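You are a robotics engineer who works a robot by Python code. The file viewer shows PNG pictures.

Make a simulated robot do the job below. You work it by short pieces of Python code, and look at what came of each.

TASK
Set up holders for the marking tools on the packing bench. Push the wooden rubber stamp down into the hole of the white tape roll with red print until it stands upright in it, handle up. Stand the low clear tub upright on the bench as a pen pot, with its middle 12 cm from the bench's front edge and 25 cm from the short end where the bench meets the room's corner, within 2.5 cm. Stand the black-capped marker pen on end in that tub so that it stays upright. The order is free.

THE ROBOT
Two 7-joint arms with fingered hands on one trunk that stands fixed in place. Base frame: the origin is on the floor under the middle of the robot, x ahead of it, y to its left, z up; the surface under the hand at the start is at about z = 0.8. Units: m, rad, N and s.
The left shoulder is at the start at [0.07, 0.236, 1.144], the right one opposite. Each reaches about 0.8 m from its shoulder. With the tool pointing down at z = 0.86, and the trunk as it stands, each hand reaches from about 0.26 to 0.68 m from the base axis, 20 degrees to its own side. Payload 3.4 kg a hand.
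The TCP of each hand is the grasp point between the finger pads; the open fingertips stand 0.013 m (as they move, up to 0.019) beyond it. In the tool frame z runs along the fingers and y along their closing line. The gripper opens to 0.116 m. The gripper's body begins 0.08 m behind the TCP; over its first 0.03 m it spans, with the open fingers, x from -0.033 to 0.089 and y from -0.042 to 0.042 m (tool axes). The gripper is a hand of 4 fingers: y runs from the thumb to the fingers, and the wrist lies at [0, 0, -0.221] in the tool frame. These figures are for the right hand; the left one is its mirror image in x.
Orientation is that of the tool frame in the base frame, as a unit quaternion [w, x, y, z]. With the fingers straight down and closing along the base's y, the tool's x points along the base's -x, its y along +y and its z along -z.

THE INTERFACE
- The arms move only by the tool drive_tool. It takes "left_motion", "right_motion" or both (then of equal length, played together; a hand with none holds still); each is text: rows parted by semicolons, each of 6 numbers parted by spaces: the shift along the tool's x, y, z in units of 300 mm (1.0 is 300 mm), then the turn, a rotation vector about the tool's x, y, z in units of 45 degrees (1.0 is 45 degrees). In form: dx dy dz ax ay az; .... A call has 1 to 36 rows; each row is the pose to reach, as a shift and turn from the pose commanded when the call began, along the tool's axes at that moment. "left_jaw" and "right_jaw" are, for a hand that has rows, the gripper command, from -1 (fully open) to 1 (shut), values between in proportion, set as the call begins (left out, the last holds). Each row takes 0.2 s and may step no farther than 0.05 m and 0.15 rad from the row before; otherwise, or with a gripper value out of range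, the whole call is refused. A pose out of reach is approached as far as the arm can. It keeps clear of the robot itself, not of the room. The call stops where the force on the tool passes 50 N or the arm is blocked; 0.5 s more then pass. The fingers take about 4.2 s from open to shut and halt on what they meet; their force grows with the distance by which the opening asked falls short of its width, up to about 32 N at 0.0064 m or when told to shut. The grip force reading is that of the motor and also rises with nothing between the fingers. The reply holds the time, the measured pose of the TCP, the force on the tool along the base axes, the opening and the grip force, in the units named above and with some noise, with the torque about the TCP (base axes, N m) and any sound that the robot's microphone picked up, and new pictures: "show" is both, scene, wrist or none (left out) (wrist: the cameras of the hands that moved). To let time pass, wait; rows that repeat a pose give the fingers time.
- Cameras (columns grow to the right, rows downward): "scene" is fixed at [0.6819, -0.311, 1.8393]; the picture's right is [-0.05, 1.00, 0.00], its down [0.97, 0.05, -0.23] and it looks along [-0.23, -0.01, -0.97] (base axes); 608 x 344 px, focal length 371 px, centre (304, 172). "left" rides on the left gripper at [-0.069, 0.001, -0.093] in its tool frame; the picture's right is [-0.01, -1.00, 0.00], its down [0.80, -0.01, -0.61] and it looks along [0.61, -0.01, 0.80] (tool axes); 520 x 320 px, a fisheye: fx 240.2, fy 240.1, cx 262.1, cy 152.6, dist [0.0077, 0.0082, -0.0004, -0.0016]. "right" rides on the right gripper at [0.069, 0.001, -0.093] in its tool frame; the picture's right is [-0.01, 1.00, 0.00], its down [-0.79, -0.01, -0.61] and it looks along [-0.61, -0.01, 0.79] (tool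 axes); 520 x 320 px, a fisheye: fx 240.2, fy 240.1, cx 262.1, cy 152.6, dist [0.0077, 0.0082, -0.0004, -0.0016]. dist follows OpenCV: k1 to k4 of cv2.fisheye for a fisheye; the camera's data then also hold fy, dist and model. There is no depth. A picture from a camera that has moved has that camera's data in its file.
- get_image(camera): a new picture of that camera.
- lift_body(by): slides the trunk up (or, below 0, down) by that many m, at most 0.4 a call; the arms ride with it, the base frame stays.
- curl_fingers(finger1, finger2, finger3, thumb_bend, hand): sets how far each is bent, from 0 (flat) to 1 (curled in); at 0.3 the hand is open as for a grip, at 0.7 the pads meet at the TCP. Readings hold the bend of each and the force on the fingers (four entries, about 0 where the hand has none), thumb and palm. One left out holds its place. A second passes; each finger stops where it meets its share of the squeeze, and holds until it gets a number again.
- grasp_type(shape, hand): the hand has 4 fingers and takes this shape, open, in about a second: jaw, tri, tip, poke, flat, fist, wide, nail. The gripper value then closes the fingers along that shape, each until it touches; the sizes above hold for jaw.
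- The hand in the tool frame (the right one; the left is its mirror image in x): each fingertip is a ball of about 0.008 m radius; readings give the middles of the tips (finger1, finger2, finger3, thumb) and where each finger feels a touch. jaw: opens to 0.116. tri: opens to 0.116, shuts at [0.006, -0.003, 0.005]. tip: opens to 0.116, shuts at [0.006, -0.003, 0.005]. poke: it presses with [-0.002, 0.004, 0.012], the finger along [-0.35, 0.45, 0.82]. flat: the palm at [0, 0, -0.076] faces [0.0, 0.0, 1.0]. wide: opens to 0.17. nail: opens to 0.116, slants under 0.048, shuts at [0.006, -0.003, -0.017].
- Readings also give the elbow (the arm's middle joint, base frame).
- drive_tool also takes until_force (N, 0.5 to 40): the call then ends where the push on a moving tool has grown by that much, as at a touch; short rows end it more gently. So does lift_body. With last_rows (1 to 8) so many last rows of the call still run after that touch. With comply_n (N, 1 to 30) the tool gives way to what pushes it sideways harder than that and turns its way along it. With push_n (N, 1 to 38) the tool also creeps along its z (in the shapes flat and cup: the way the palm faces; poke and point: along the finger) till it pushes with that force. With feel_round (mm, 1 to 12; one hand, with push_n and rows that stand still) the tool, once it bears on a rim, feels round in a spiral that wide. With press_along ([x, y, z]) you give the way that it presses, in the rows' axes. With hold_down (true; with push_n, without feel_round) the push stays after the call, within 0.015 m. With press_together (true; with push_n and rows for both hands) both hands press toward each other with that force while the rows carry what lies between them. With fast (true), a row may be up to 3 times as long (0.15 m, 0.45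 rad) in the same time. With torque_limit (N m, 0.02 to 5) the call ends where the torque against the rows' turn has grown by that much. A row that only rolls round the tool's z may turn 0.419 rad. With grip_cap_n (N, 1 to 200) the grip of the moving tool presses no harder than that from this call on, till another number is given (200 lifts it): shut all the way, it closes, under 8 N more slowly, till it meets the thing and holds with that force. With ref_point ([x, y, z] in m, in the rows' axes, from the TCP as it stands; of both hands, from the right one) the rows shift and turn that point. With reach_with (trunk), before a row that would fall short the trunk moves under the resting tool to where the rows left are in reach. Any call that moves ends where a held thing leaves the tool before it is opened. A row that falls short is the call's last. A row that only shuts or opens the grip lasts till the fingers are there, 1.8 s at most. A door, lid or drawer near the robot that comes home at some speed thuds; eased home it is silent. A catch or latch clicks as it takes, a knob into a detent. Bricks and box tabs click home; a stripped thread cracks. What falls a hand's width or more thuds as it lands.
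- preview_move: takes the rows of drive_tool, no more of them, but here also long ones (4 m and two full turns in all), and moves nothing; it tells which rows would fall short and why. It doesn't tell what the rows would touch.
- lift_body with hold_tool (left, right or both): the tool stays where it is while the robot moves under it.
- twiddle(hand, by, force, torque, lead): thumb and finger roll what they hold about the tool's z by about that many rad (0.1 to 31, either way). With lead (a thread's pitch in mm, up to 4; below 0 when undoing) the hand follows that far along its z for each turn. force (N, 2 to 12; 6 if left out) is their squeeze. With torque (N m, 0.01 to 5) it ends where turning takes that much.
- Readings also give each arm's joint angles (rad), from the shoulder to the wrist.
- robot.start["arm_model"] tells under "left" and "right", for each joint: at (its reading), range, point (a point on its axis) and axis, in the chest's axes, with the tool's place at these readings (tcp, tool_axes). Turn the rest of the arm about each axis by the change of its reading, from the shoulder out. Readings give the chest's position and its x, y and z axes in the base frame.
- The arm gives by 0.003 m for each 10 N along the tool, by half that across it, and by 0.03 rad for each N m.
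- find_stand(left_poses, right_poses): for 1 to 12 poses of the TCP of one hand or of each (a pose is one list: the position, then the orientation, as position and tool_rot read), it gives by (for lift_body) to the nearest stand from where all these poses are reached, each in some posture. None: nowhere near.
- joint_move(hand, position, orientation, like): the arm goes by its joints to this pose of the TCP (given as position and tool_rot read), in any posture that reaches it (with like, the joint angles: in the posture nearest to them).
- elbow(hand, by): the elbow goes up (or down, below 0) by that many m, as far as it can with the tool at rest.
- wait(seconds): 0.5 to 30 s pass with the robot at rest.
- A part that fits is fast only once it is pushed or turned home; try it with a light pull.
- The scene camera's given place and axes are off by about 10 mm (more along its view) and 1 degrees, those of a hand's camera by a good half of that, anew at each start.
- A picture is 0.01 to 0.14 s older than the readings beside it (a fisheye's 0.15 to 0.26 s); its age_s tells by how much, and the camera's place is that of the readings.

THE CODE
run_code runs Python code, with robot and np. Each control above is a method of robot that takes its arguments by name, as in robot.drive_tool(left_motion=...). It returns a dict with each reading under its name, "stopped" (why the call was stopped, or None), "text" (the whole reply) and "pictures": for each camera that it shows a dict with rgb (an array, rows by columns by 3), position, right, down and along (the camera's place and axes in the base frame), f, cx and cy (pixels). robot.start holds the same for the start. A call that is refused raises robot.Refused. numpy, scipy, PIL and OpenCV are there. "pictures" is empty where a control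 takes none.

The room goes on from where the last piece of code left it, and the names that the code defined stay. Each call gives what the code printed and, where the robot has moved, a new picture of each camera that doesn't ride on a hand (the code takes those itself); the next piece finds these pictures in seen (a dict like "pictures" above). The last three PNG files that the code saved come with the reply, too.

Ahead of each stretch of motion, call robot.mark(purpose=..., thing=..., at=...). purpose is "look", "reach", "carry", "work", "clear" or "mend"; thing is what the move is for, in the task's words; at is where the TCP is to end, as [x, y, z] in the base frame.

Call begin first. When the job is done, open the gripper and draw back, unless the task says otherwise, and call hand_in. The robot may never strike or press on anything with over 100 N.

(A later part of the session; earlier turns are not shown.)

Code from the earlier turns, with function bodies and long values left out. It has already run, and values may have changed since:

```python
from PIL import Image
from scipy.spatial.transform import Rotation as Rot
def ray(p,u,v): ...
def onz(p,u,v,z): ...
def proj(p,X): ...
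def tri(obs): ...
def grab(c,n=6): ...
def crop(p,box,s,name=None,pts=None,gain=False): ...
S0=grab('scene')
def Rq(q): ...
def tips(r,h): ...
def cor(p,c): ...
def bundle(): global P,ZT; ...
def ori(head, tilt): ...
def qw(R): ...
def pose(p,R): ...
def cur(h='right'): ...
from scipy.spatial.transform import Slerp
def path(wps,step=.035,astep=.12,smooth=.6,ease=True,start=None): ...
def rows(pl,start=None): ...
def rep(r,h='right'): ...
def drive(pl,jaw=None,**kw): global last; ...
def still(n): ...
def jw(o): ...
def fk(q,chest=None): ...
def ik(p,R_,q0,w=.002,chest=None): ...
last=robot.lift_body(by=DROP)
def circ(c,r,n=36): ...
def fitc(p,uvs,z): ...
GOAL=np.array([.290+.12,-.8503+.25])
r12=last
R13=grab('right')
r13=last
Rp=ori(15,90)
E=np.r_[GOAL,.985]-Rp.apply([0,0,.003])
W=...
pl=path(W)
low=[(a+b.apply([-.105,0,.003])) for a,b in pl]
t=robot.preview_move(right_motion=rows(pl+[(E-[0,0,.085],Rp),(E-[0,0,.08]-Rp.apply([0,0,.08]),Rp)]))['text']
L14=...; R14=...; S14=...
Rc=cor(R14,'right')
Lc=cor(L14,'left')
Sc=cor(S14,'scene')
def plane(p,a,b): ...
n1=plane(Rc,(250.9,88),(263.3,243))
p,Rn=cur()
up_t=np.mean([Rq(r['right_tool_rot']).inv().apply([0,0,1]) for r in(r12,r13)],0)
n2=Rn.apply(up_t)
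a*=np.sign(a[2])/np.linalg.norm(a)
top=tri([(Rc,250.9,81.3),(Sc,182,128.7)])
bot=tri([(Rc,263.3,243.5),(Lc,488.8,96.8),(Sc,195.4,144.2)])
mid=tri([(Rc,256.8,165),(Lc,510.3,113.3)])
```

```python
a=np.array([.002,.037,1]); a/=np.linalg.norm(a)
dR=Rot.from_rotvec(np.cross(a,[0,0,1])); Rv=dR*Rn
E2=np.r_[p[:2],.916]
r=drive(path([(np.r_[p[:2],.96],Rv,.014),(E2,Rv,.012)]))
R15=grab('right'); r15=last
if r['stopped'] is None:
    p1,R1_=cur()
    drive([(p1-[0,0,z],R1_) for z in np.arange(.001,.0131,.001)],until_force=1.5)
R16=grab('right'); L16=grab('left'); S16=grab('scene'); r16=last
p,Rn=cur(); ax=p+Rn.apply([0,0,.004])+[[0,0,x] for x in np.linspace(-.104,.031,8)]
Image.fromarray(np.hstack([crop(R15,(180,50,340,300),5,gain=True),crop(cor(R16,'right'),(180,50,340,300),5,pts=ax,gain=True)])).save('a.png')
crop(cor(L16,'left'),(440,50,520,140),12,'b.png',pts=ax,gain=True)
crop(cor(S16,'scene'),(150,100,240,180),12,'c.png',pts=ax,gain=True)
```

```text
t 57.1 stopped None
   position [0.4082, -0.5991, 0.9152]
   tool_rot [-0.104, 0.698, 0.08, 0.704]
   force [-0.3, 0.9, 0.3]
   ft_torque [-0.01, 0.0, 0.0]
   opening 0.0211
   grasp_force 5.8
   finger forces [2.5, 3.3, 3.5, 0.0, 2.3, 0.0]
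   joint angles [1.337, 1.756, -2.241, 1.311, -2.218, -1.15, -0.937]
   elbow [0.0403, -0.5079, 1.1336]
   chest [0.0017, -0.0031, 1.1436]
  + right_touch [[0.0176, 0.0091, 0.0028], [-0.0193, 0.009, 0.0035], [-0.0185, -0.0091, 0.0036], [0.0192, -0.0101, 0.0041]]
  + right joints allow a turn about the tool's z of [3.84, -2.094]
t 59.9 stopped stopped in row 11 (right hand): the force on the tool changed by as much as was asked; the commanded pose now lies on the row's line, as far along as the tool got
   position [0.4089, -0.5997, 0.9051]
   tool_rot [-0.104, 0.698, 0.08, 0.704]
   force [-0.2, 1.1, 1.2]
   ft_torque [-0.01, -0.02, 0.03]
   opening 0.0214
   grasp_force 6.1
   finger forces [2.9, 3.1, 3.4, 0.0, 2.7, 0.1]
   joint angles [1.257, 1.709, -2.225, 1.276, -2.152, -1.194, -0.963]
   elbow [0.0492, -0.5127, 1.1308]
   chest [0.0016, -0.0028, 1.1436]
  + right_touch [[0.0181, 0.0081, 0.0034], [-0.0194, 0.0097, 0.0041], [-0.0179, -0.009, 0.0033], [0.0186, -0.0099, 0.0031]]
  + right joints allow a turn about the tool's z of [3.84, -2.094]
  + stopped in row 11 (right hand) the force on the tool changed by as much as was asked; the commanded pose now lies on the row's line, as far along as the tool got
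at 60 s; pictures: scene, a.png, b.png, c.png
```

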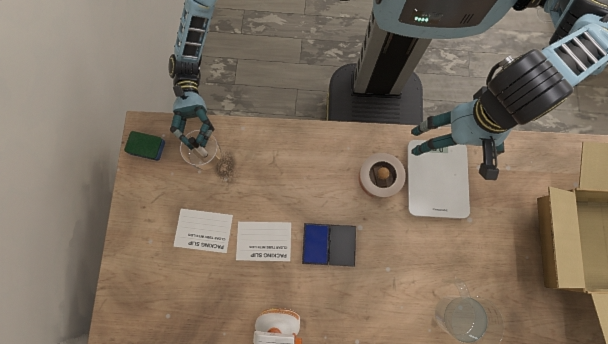

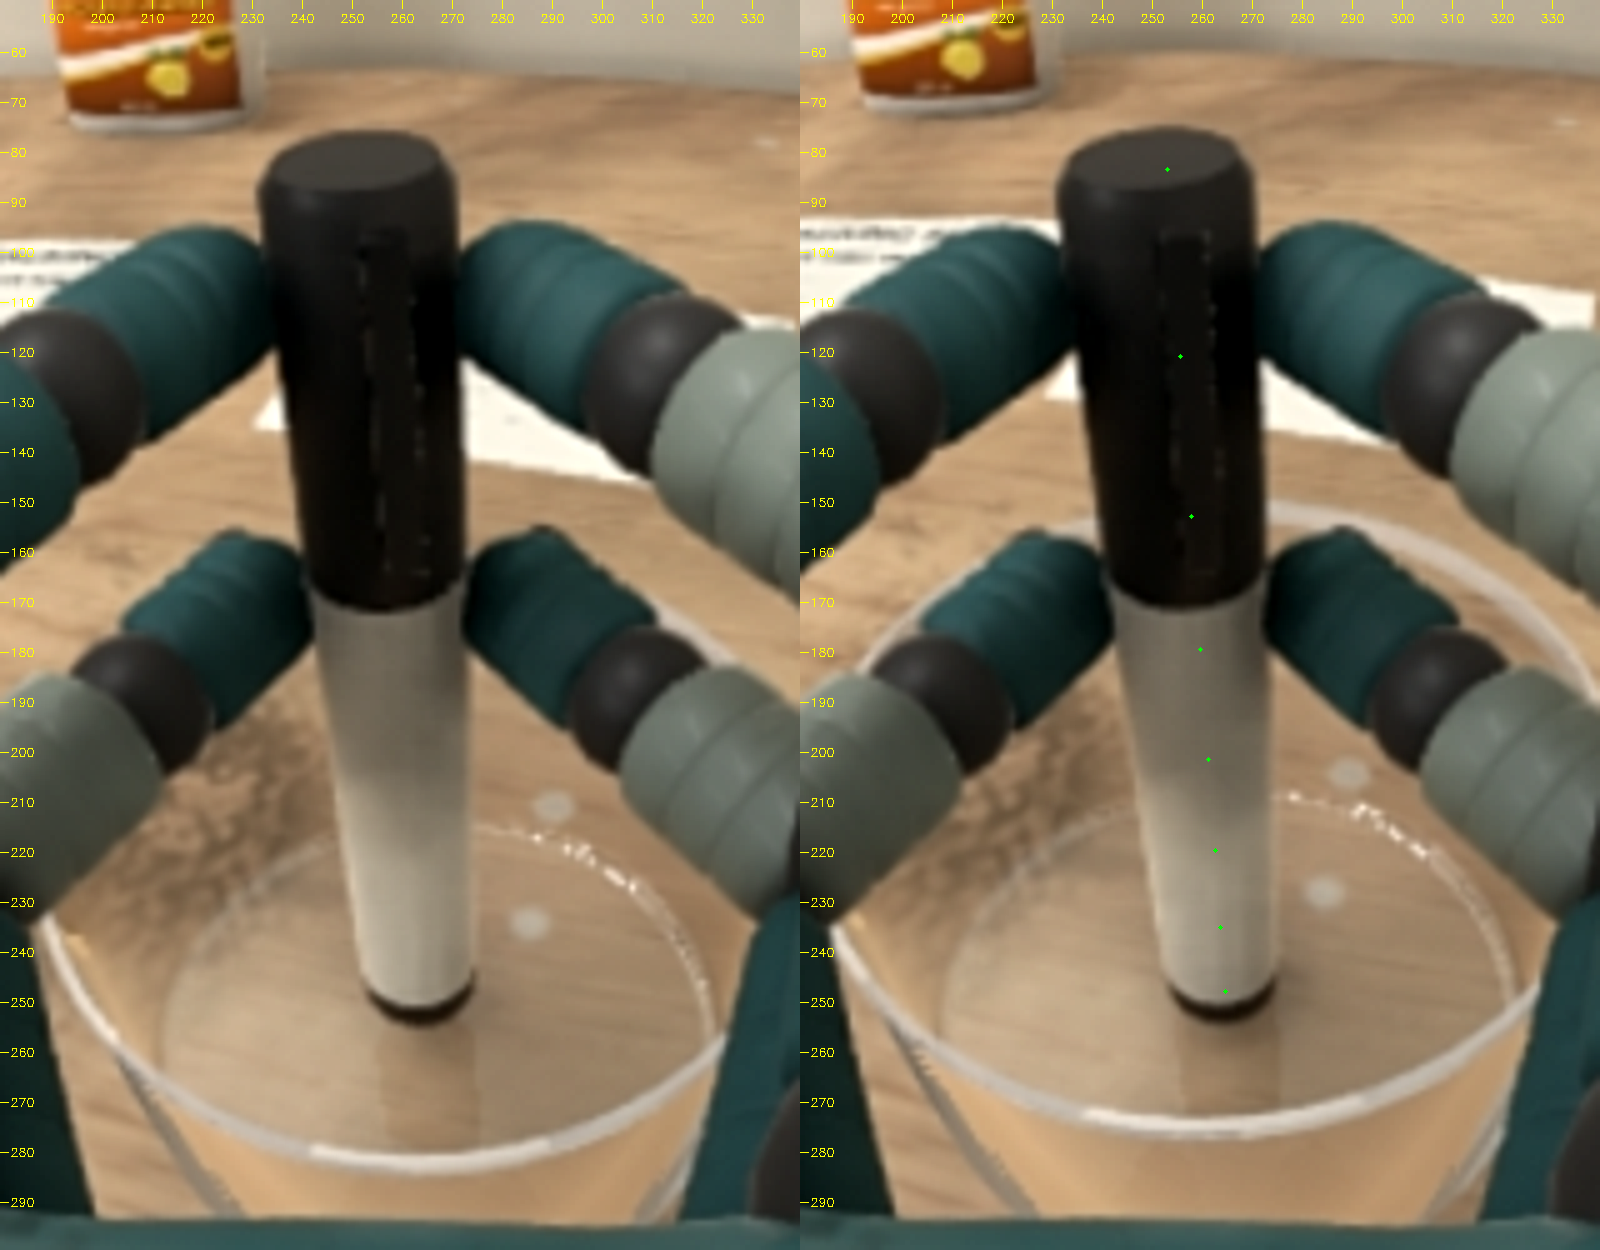

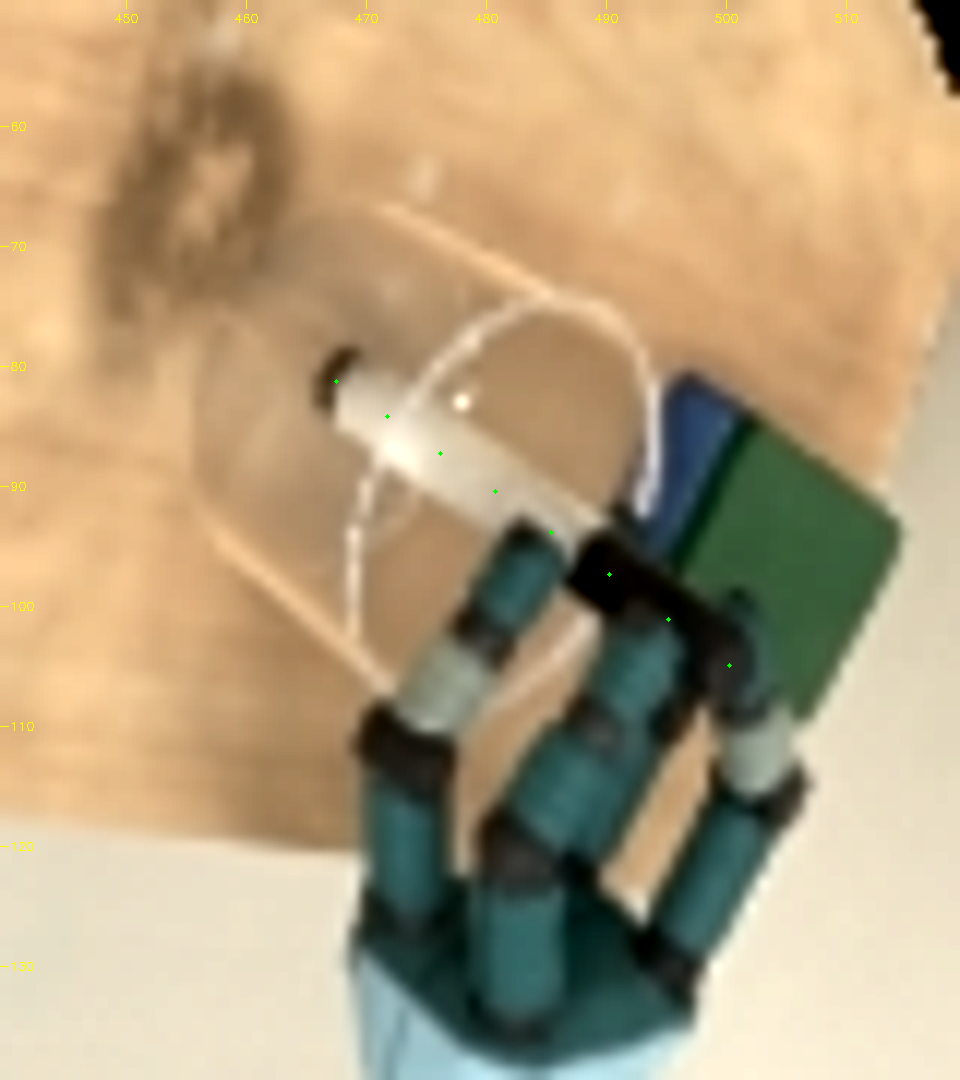

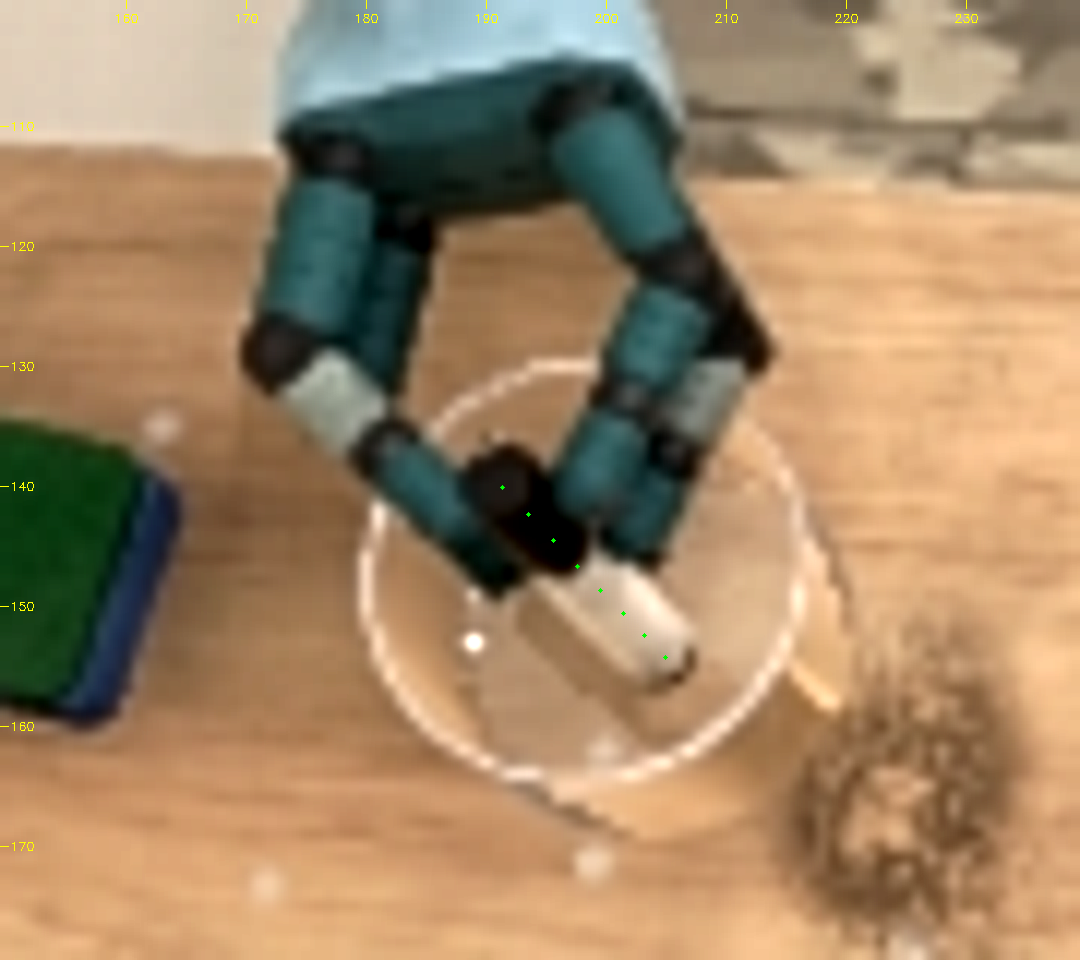

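```python
p,Rn=cur(); OUT=p-Rn.apply([0,0,.10])+[0,0,.09]
robot.mark(purpose='clear',thing='black-capped marker pen',at=[float(v) for v in OUT])
drive(still(3),jaw=jw(.032))
print(last['right_fingertips'])
R17=grab('right'); L17=grab('left'); r17=last
crop(cor(R17,'right'),(180,50,340,300),4,'a.png',pts=ax,gain=True)
crop(cor(L17,'left'),(440,50,520,140),10,'b.png',pts=ax,gain=True)
p,Rn=cur()
WO=[(p-Rn.apply([0,0,.035])+[0,0,.008],Rn,.008),(OUT,Rn,.025)]
print(robot.preview_move(right_motion=rows(path(WO)))['text'])
```

```text
t 61.3 stopped None
   position [0.4088, -0.5999, 0.9047]
   tool_rot [-0.104, 0.698, 0.081, 0.703]
   force [0.1, -0.1, 0.0]
   ft_torque [0.02, 0.0, -0.01]
   opening 0.032
   grasp_force 0.2
   finger forces [0.1, 0.0, 0.1, 0.0, 0.0, 0.0]
   joint angles [1.257, 1.709, -2.225, 1.276, -2.152, -1.194, -0.965]
   elbow [0.0492, -0.5127, 1.1308]
   chest [0.0017, -0.0031, 1.1436]
  + left_mean force [0.14, 0.08, 0.06]
  + right_mean force [0.21, 0.24, 0.65]
  + right joints allow a turn about the tool's z of [3.84, -2.094]
[[0.0186, 0.0229, 0.0033], [-0.0188, 0.0232, 0.0041], [-0.0198, -0.0234, 0.0037], [0.0188, -0.0244, 0.004]]
every row is in reach
right fingertips at the last pose, as now bent (base frame): [[0.321, -0.647, 1.014], [0.322, -0.647, 0.976], [0.309, -0.602, 0.977], [0.309, -0.602, 1.015]]
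at 61 s; pictures: scene, a.png, b.png
```

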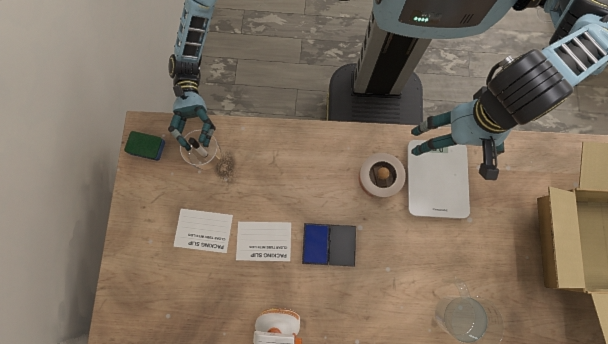

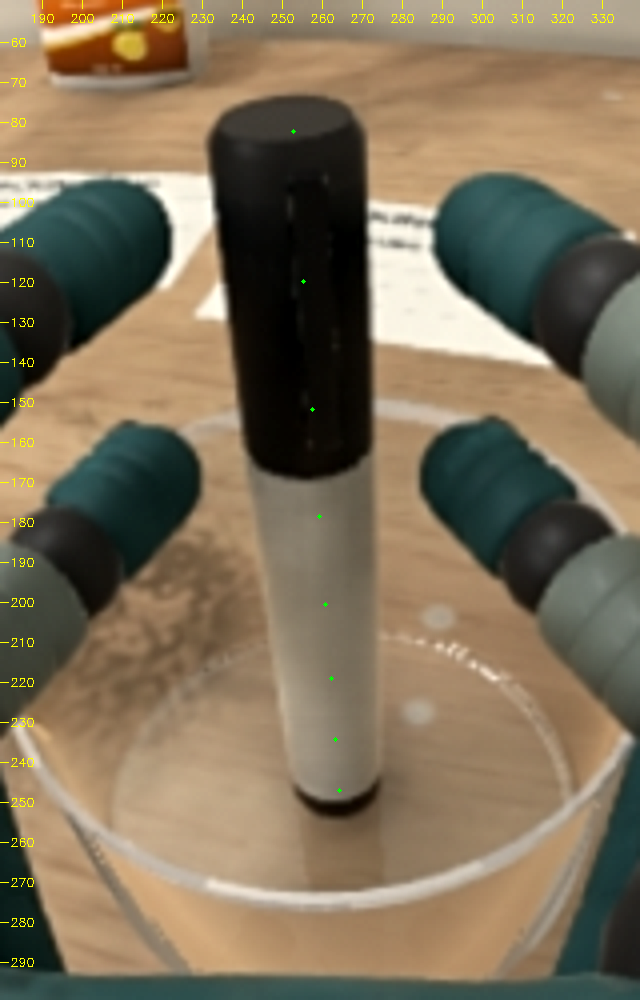

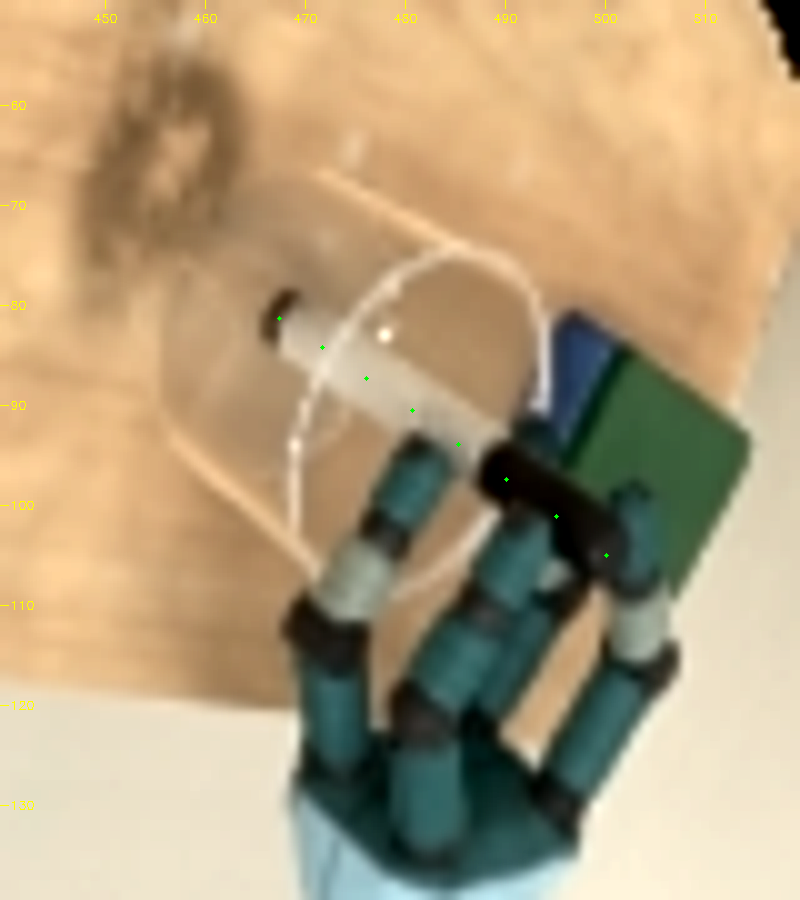

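```python
drive(path(WO),jaw=-1)
R18=grab('right'); L18=grab('left'); S18=grab('scene')
crop(cor(R18,'right'),(0,0,520,320),3,'a.png',pts=np.vstack([ax,circ(np.r_[GOAL,.863],.05)]),gain=True)
crop(cor(L18,'left'),(230,0,520,140),6,'b.png',pts=ax,gain=True)
Image.fromarray(np.vstack([crop(S0,(80,100,608,344),3),crop(S18,(80,100,608,344),3)])).save('c.png')
```

```text
t 64.0 stopped None
   position [0.3122, -0.6273, 0.9946]
   tool_rot [-0.104, 0.699, 0.08, 0.703]
   force [0.5, 0.4, 0.0]
   ft_torque [-0.02, 0.02, -0.02]
   opening 0.1149
   grasp_force 0.0
   finger forces [0.0, 0.1, 0.1, 0.0, 0.0, 0.1]
   joint angles [1.073, 2.086, -1.95, 1.443, -2.372, -1.26, -0.766]
   elbow [-0.0315, -0.4874, 1.1905]
   chest [0.0018, -0.0015, 1.1463]
  + right joints allow a turn about the tool's z of [3.84, -2.443]
at 64 s; pictures: scene, a.png, b.png, c.png
```

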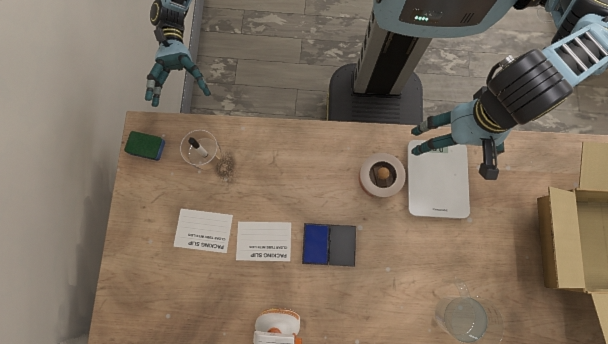

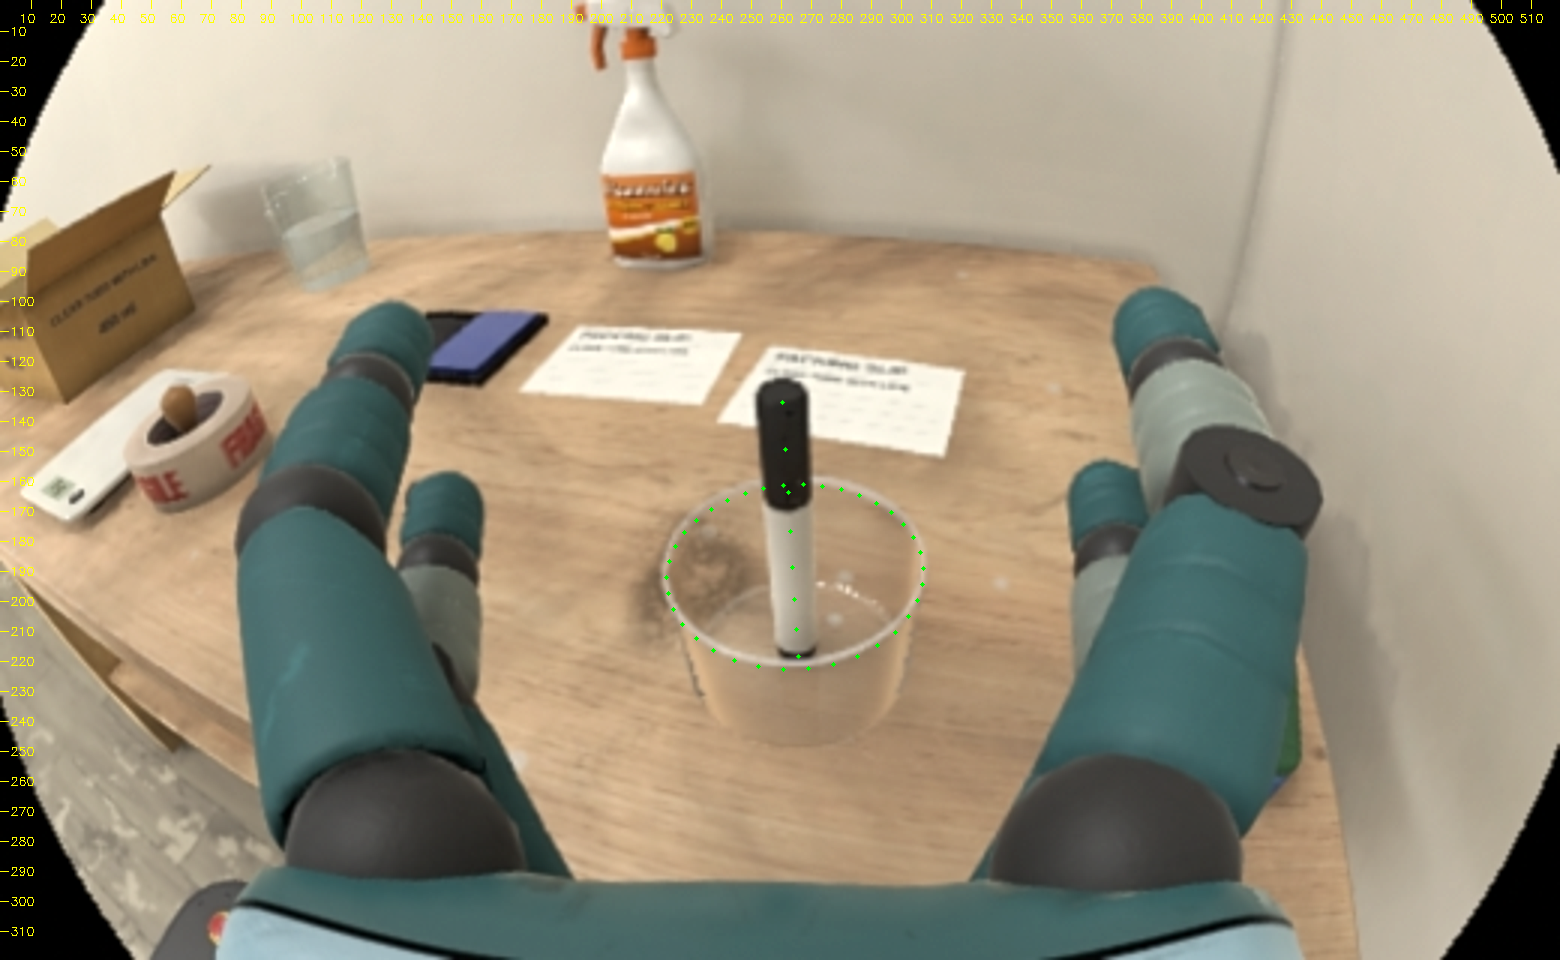

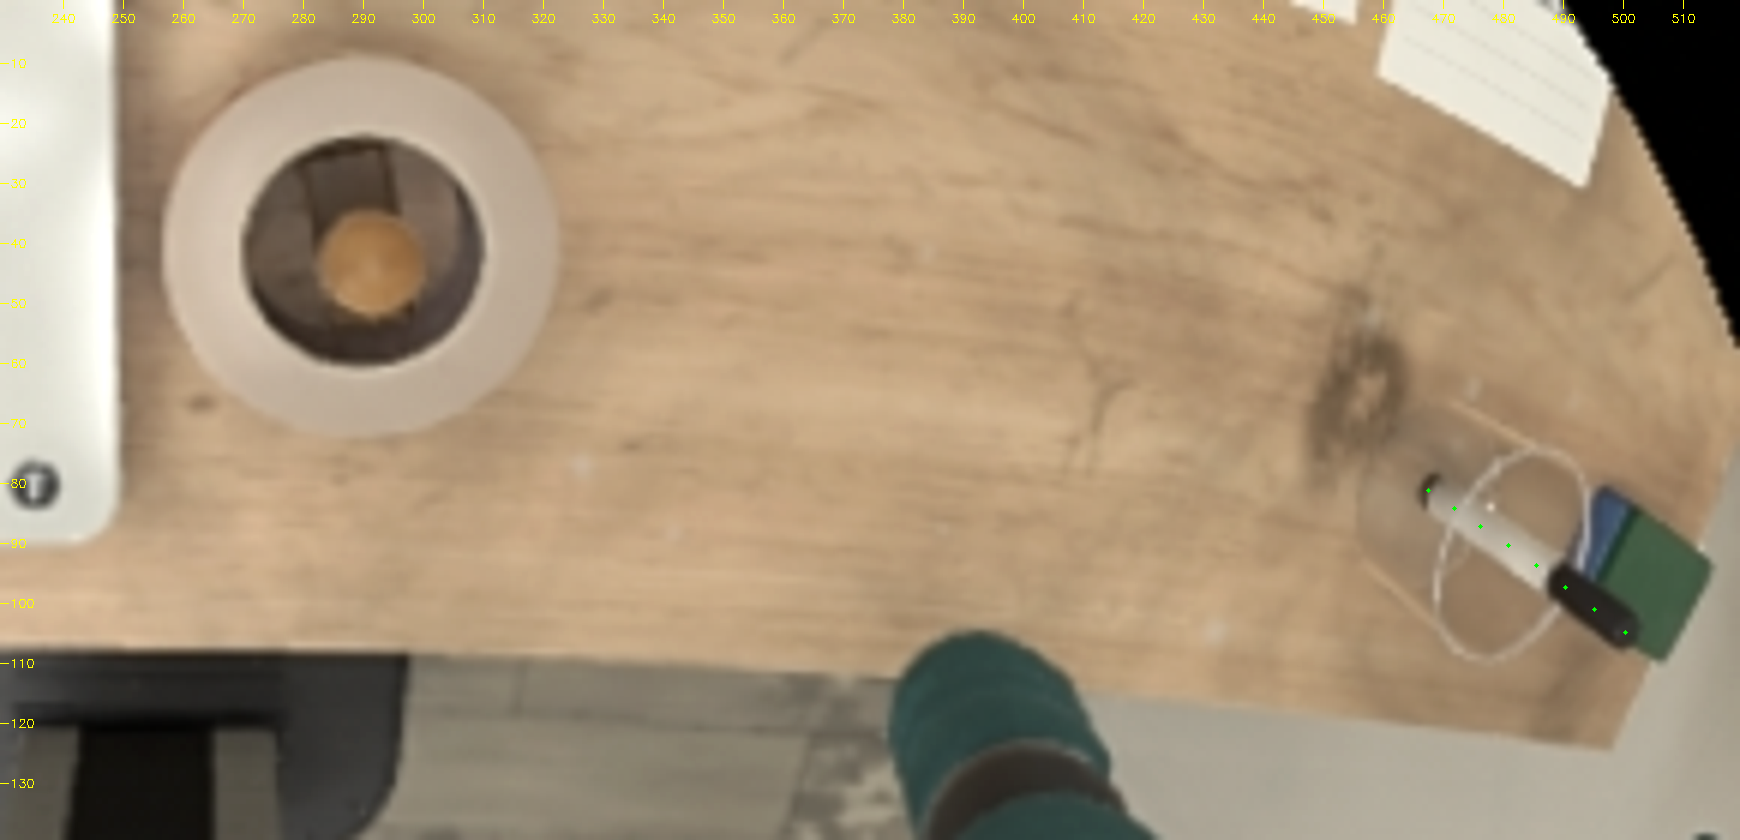

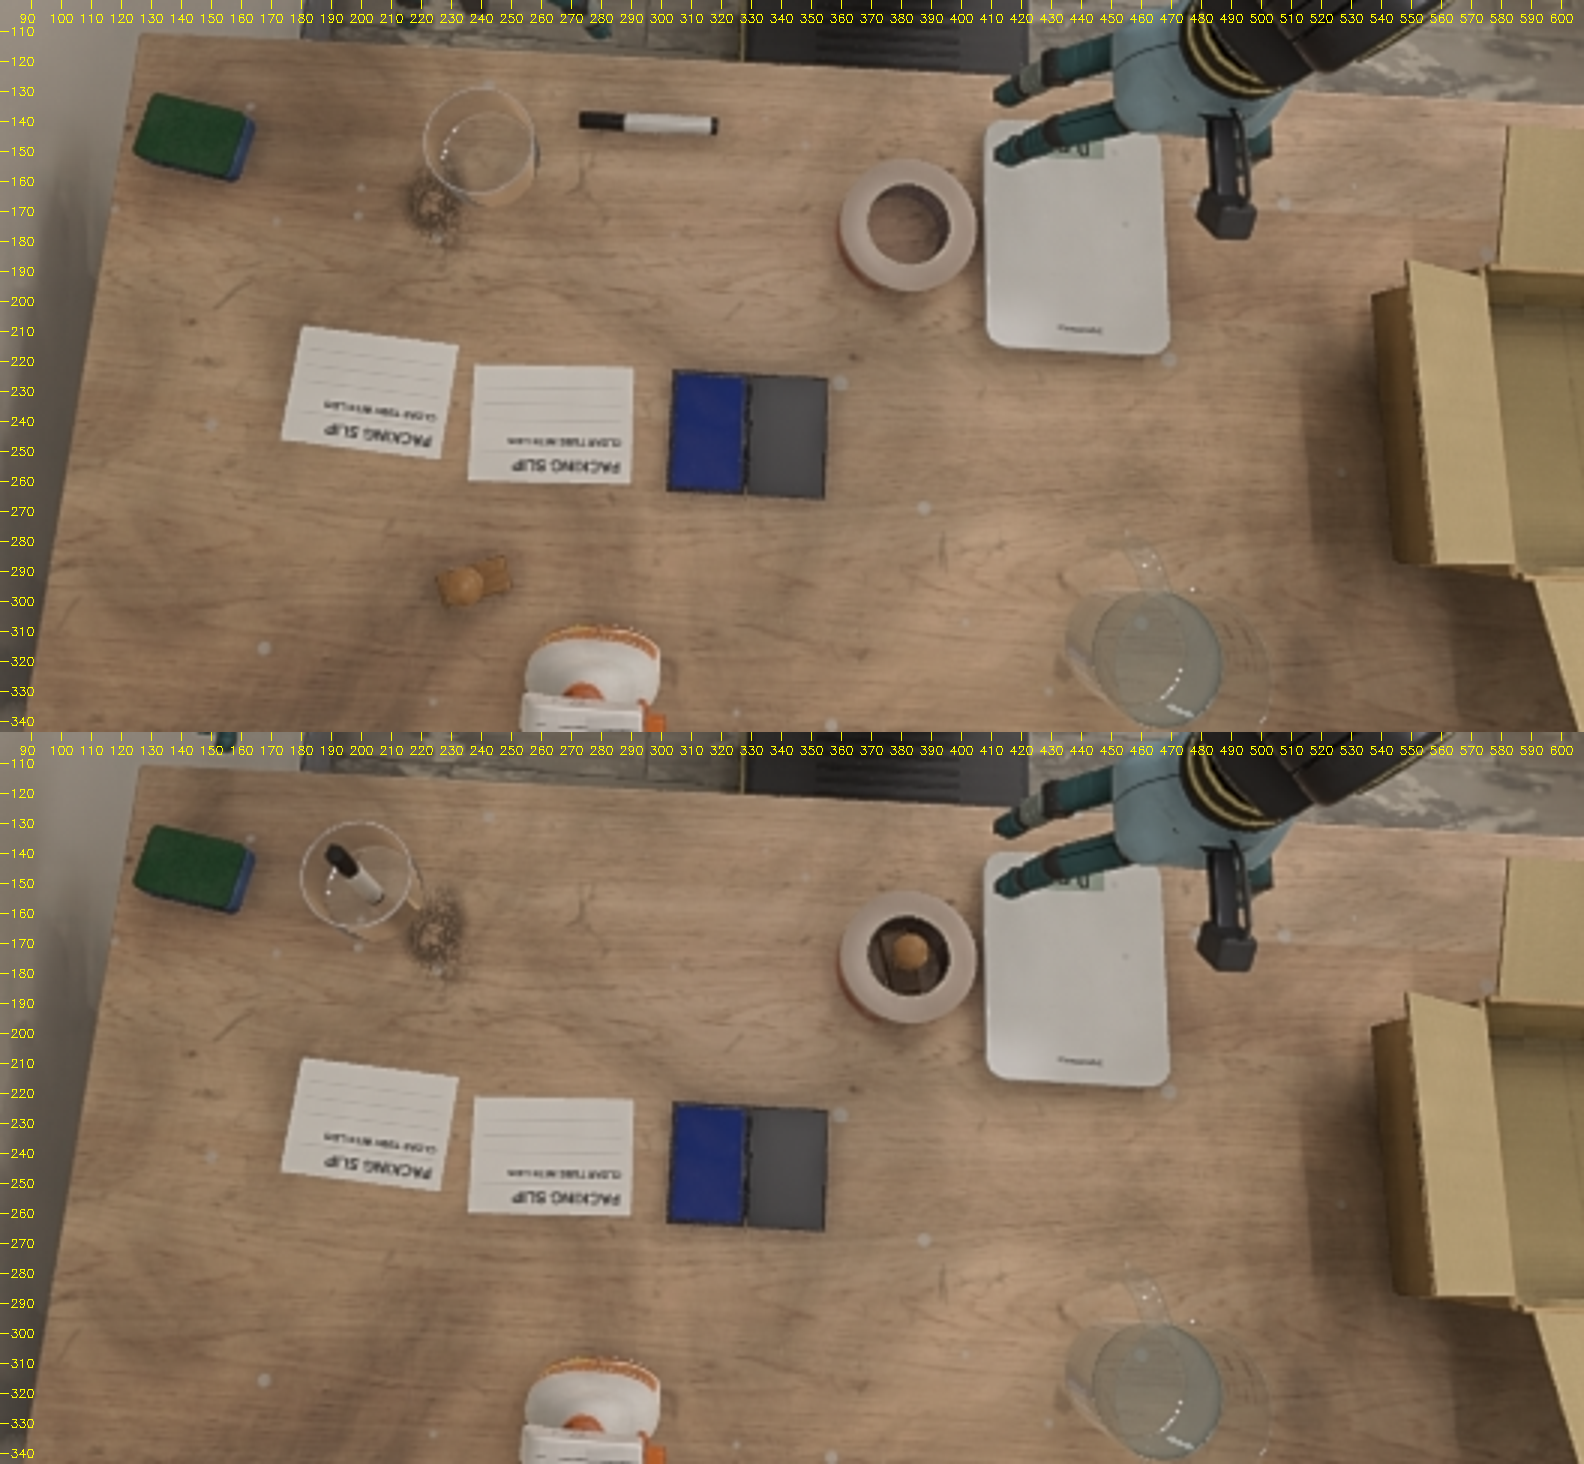

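```python
import time
Rc=cor(R18,'right'); Sc=cor(S18,'scene')
c1,_=fitc(Rc,[(221,190),(264.5,159.7),(307.7,189),(265,220.7)],.863); e=onz(Rc,452.5,315,ZT)
c2,_=fitc(Sc,[(180,147.5),(199,130),(216.2,147),(198,165)],.863); k=onz(Sc,126,110.4,ZT)
print('hand cam: from end',c1[1]-e[1],'from front',c1[0]-.290,'| scene:',c2-k[:2])
time.sleep(3)
R19=grab('right')
Image.fromarray(np.hstack([crop(R18,(210,115,320,255),5),crop(R19,(210,115,320,255),5)])).save('a.png')
```

```text
hand cam: from end 0.2509318715197403 from front 0.12259370103984918 | scene: [0.12   0.2482]
at 64 s; pictures: a.png
```

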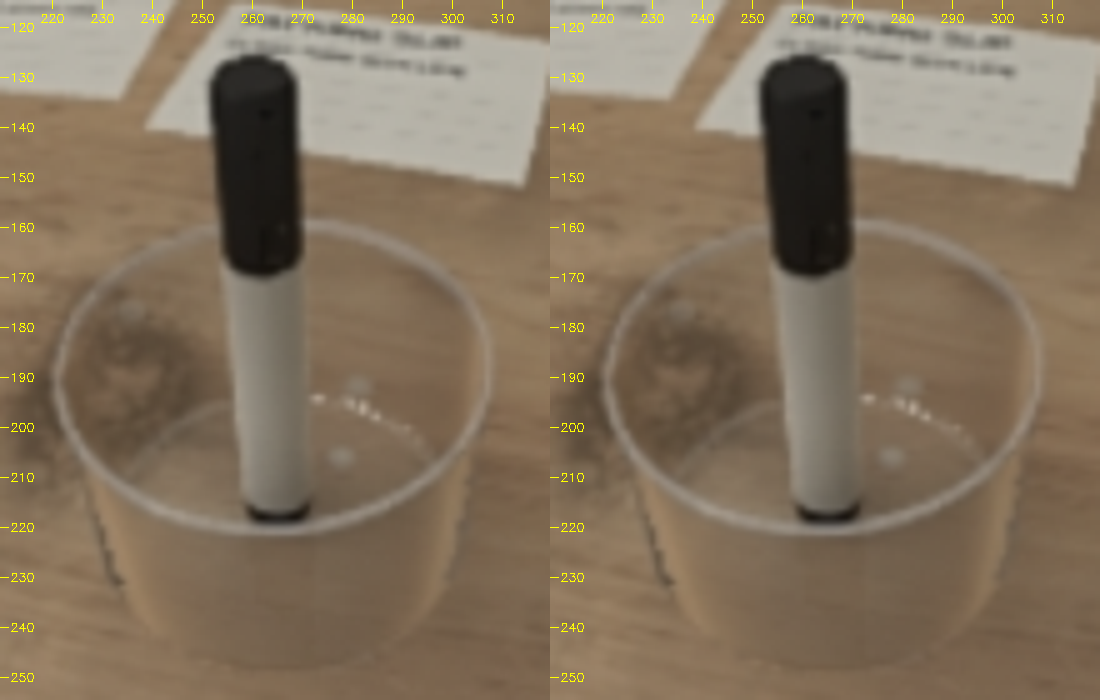

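Request:
hand_in()

```text
Handed in.
```

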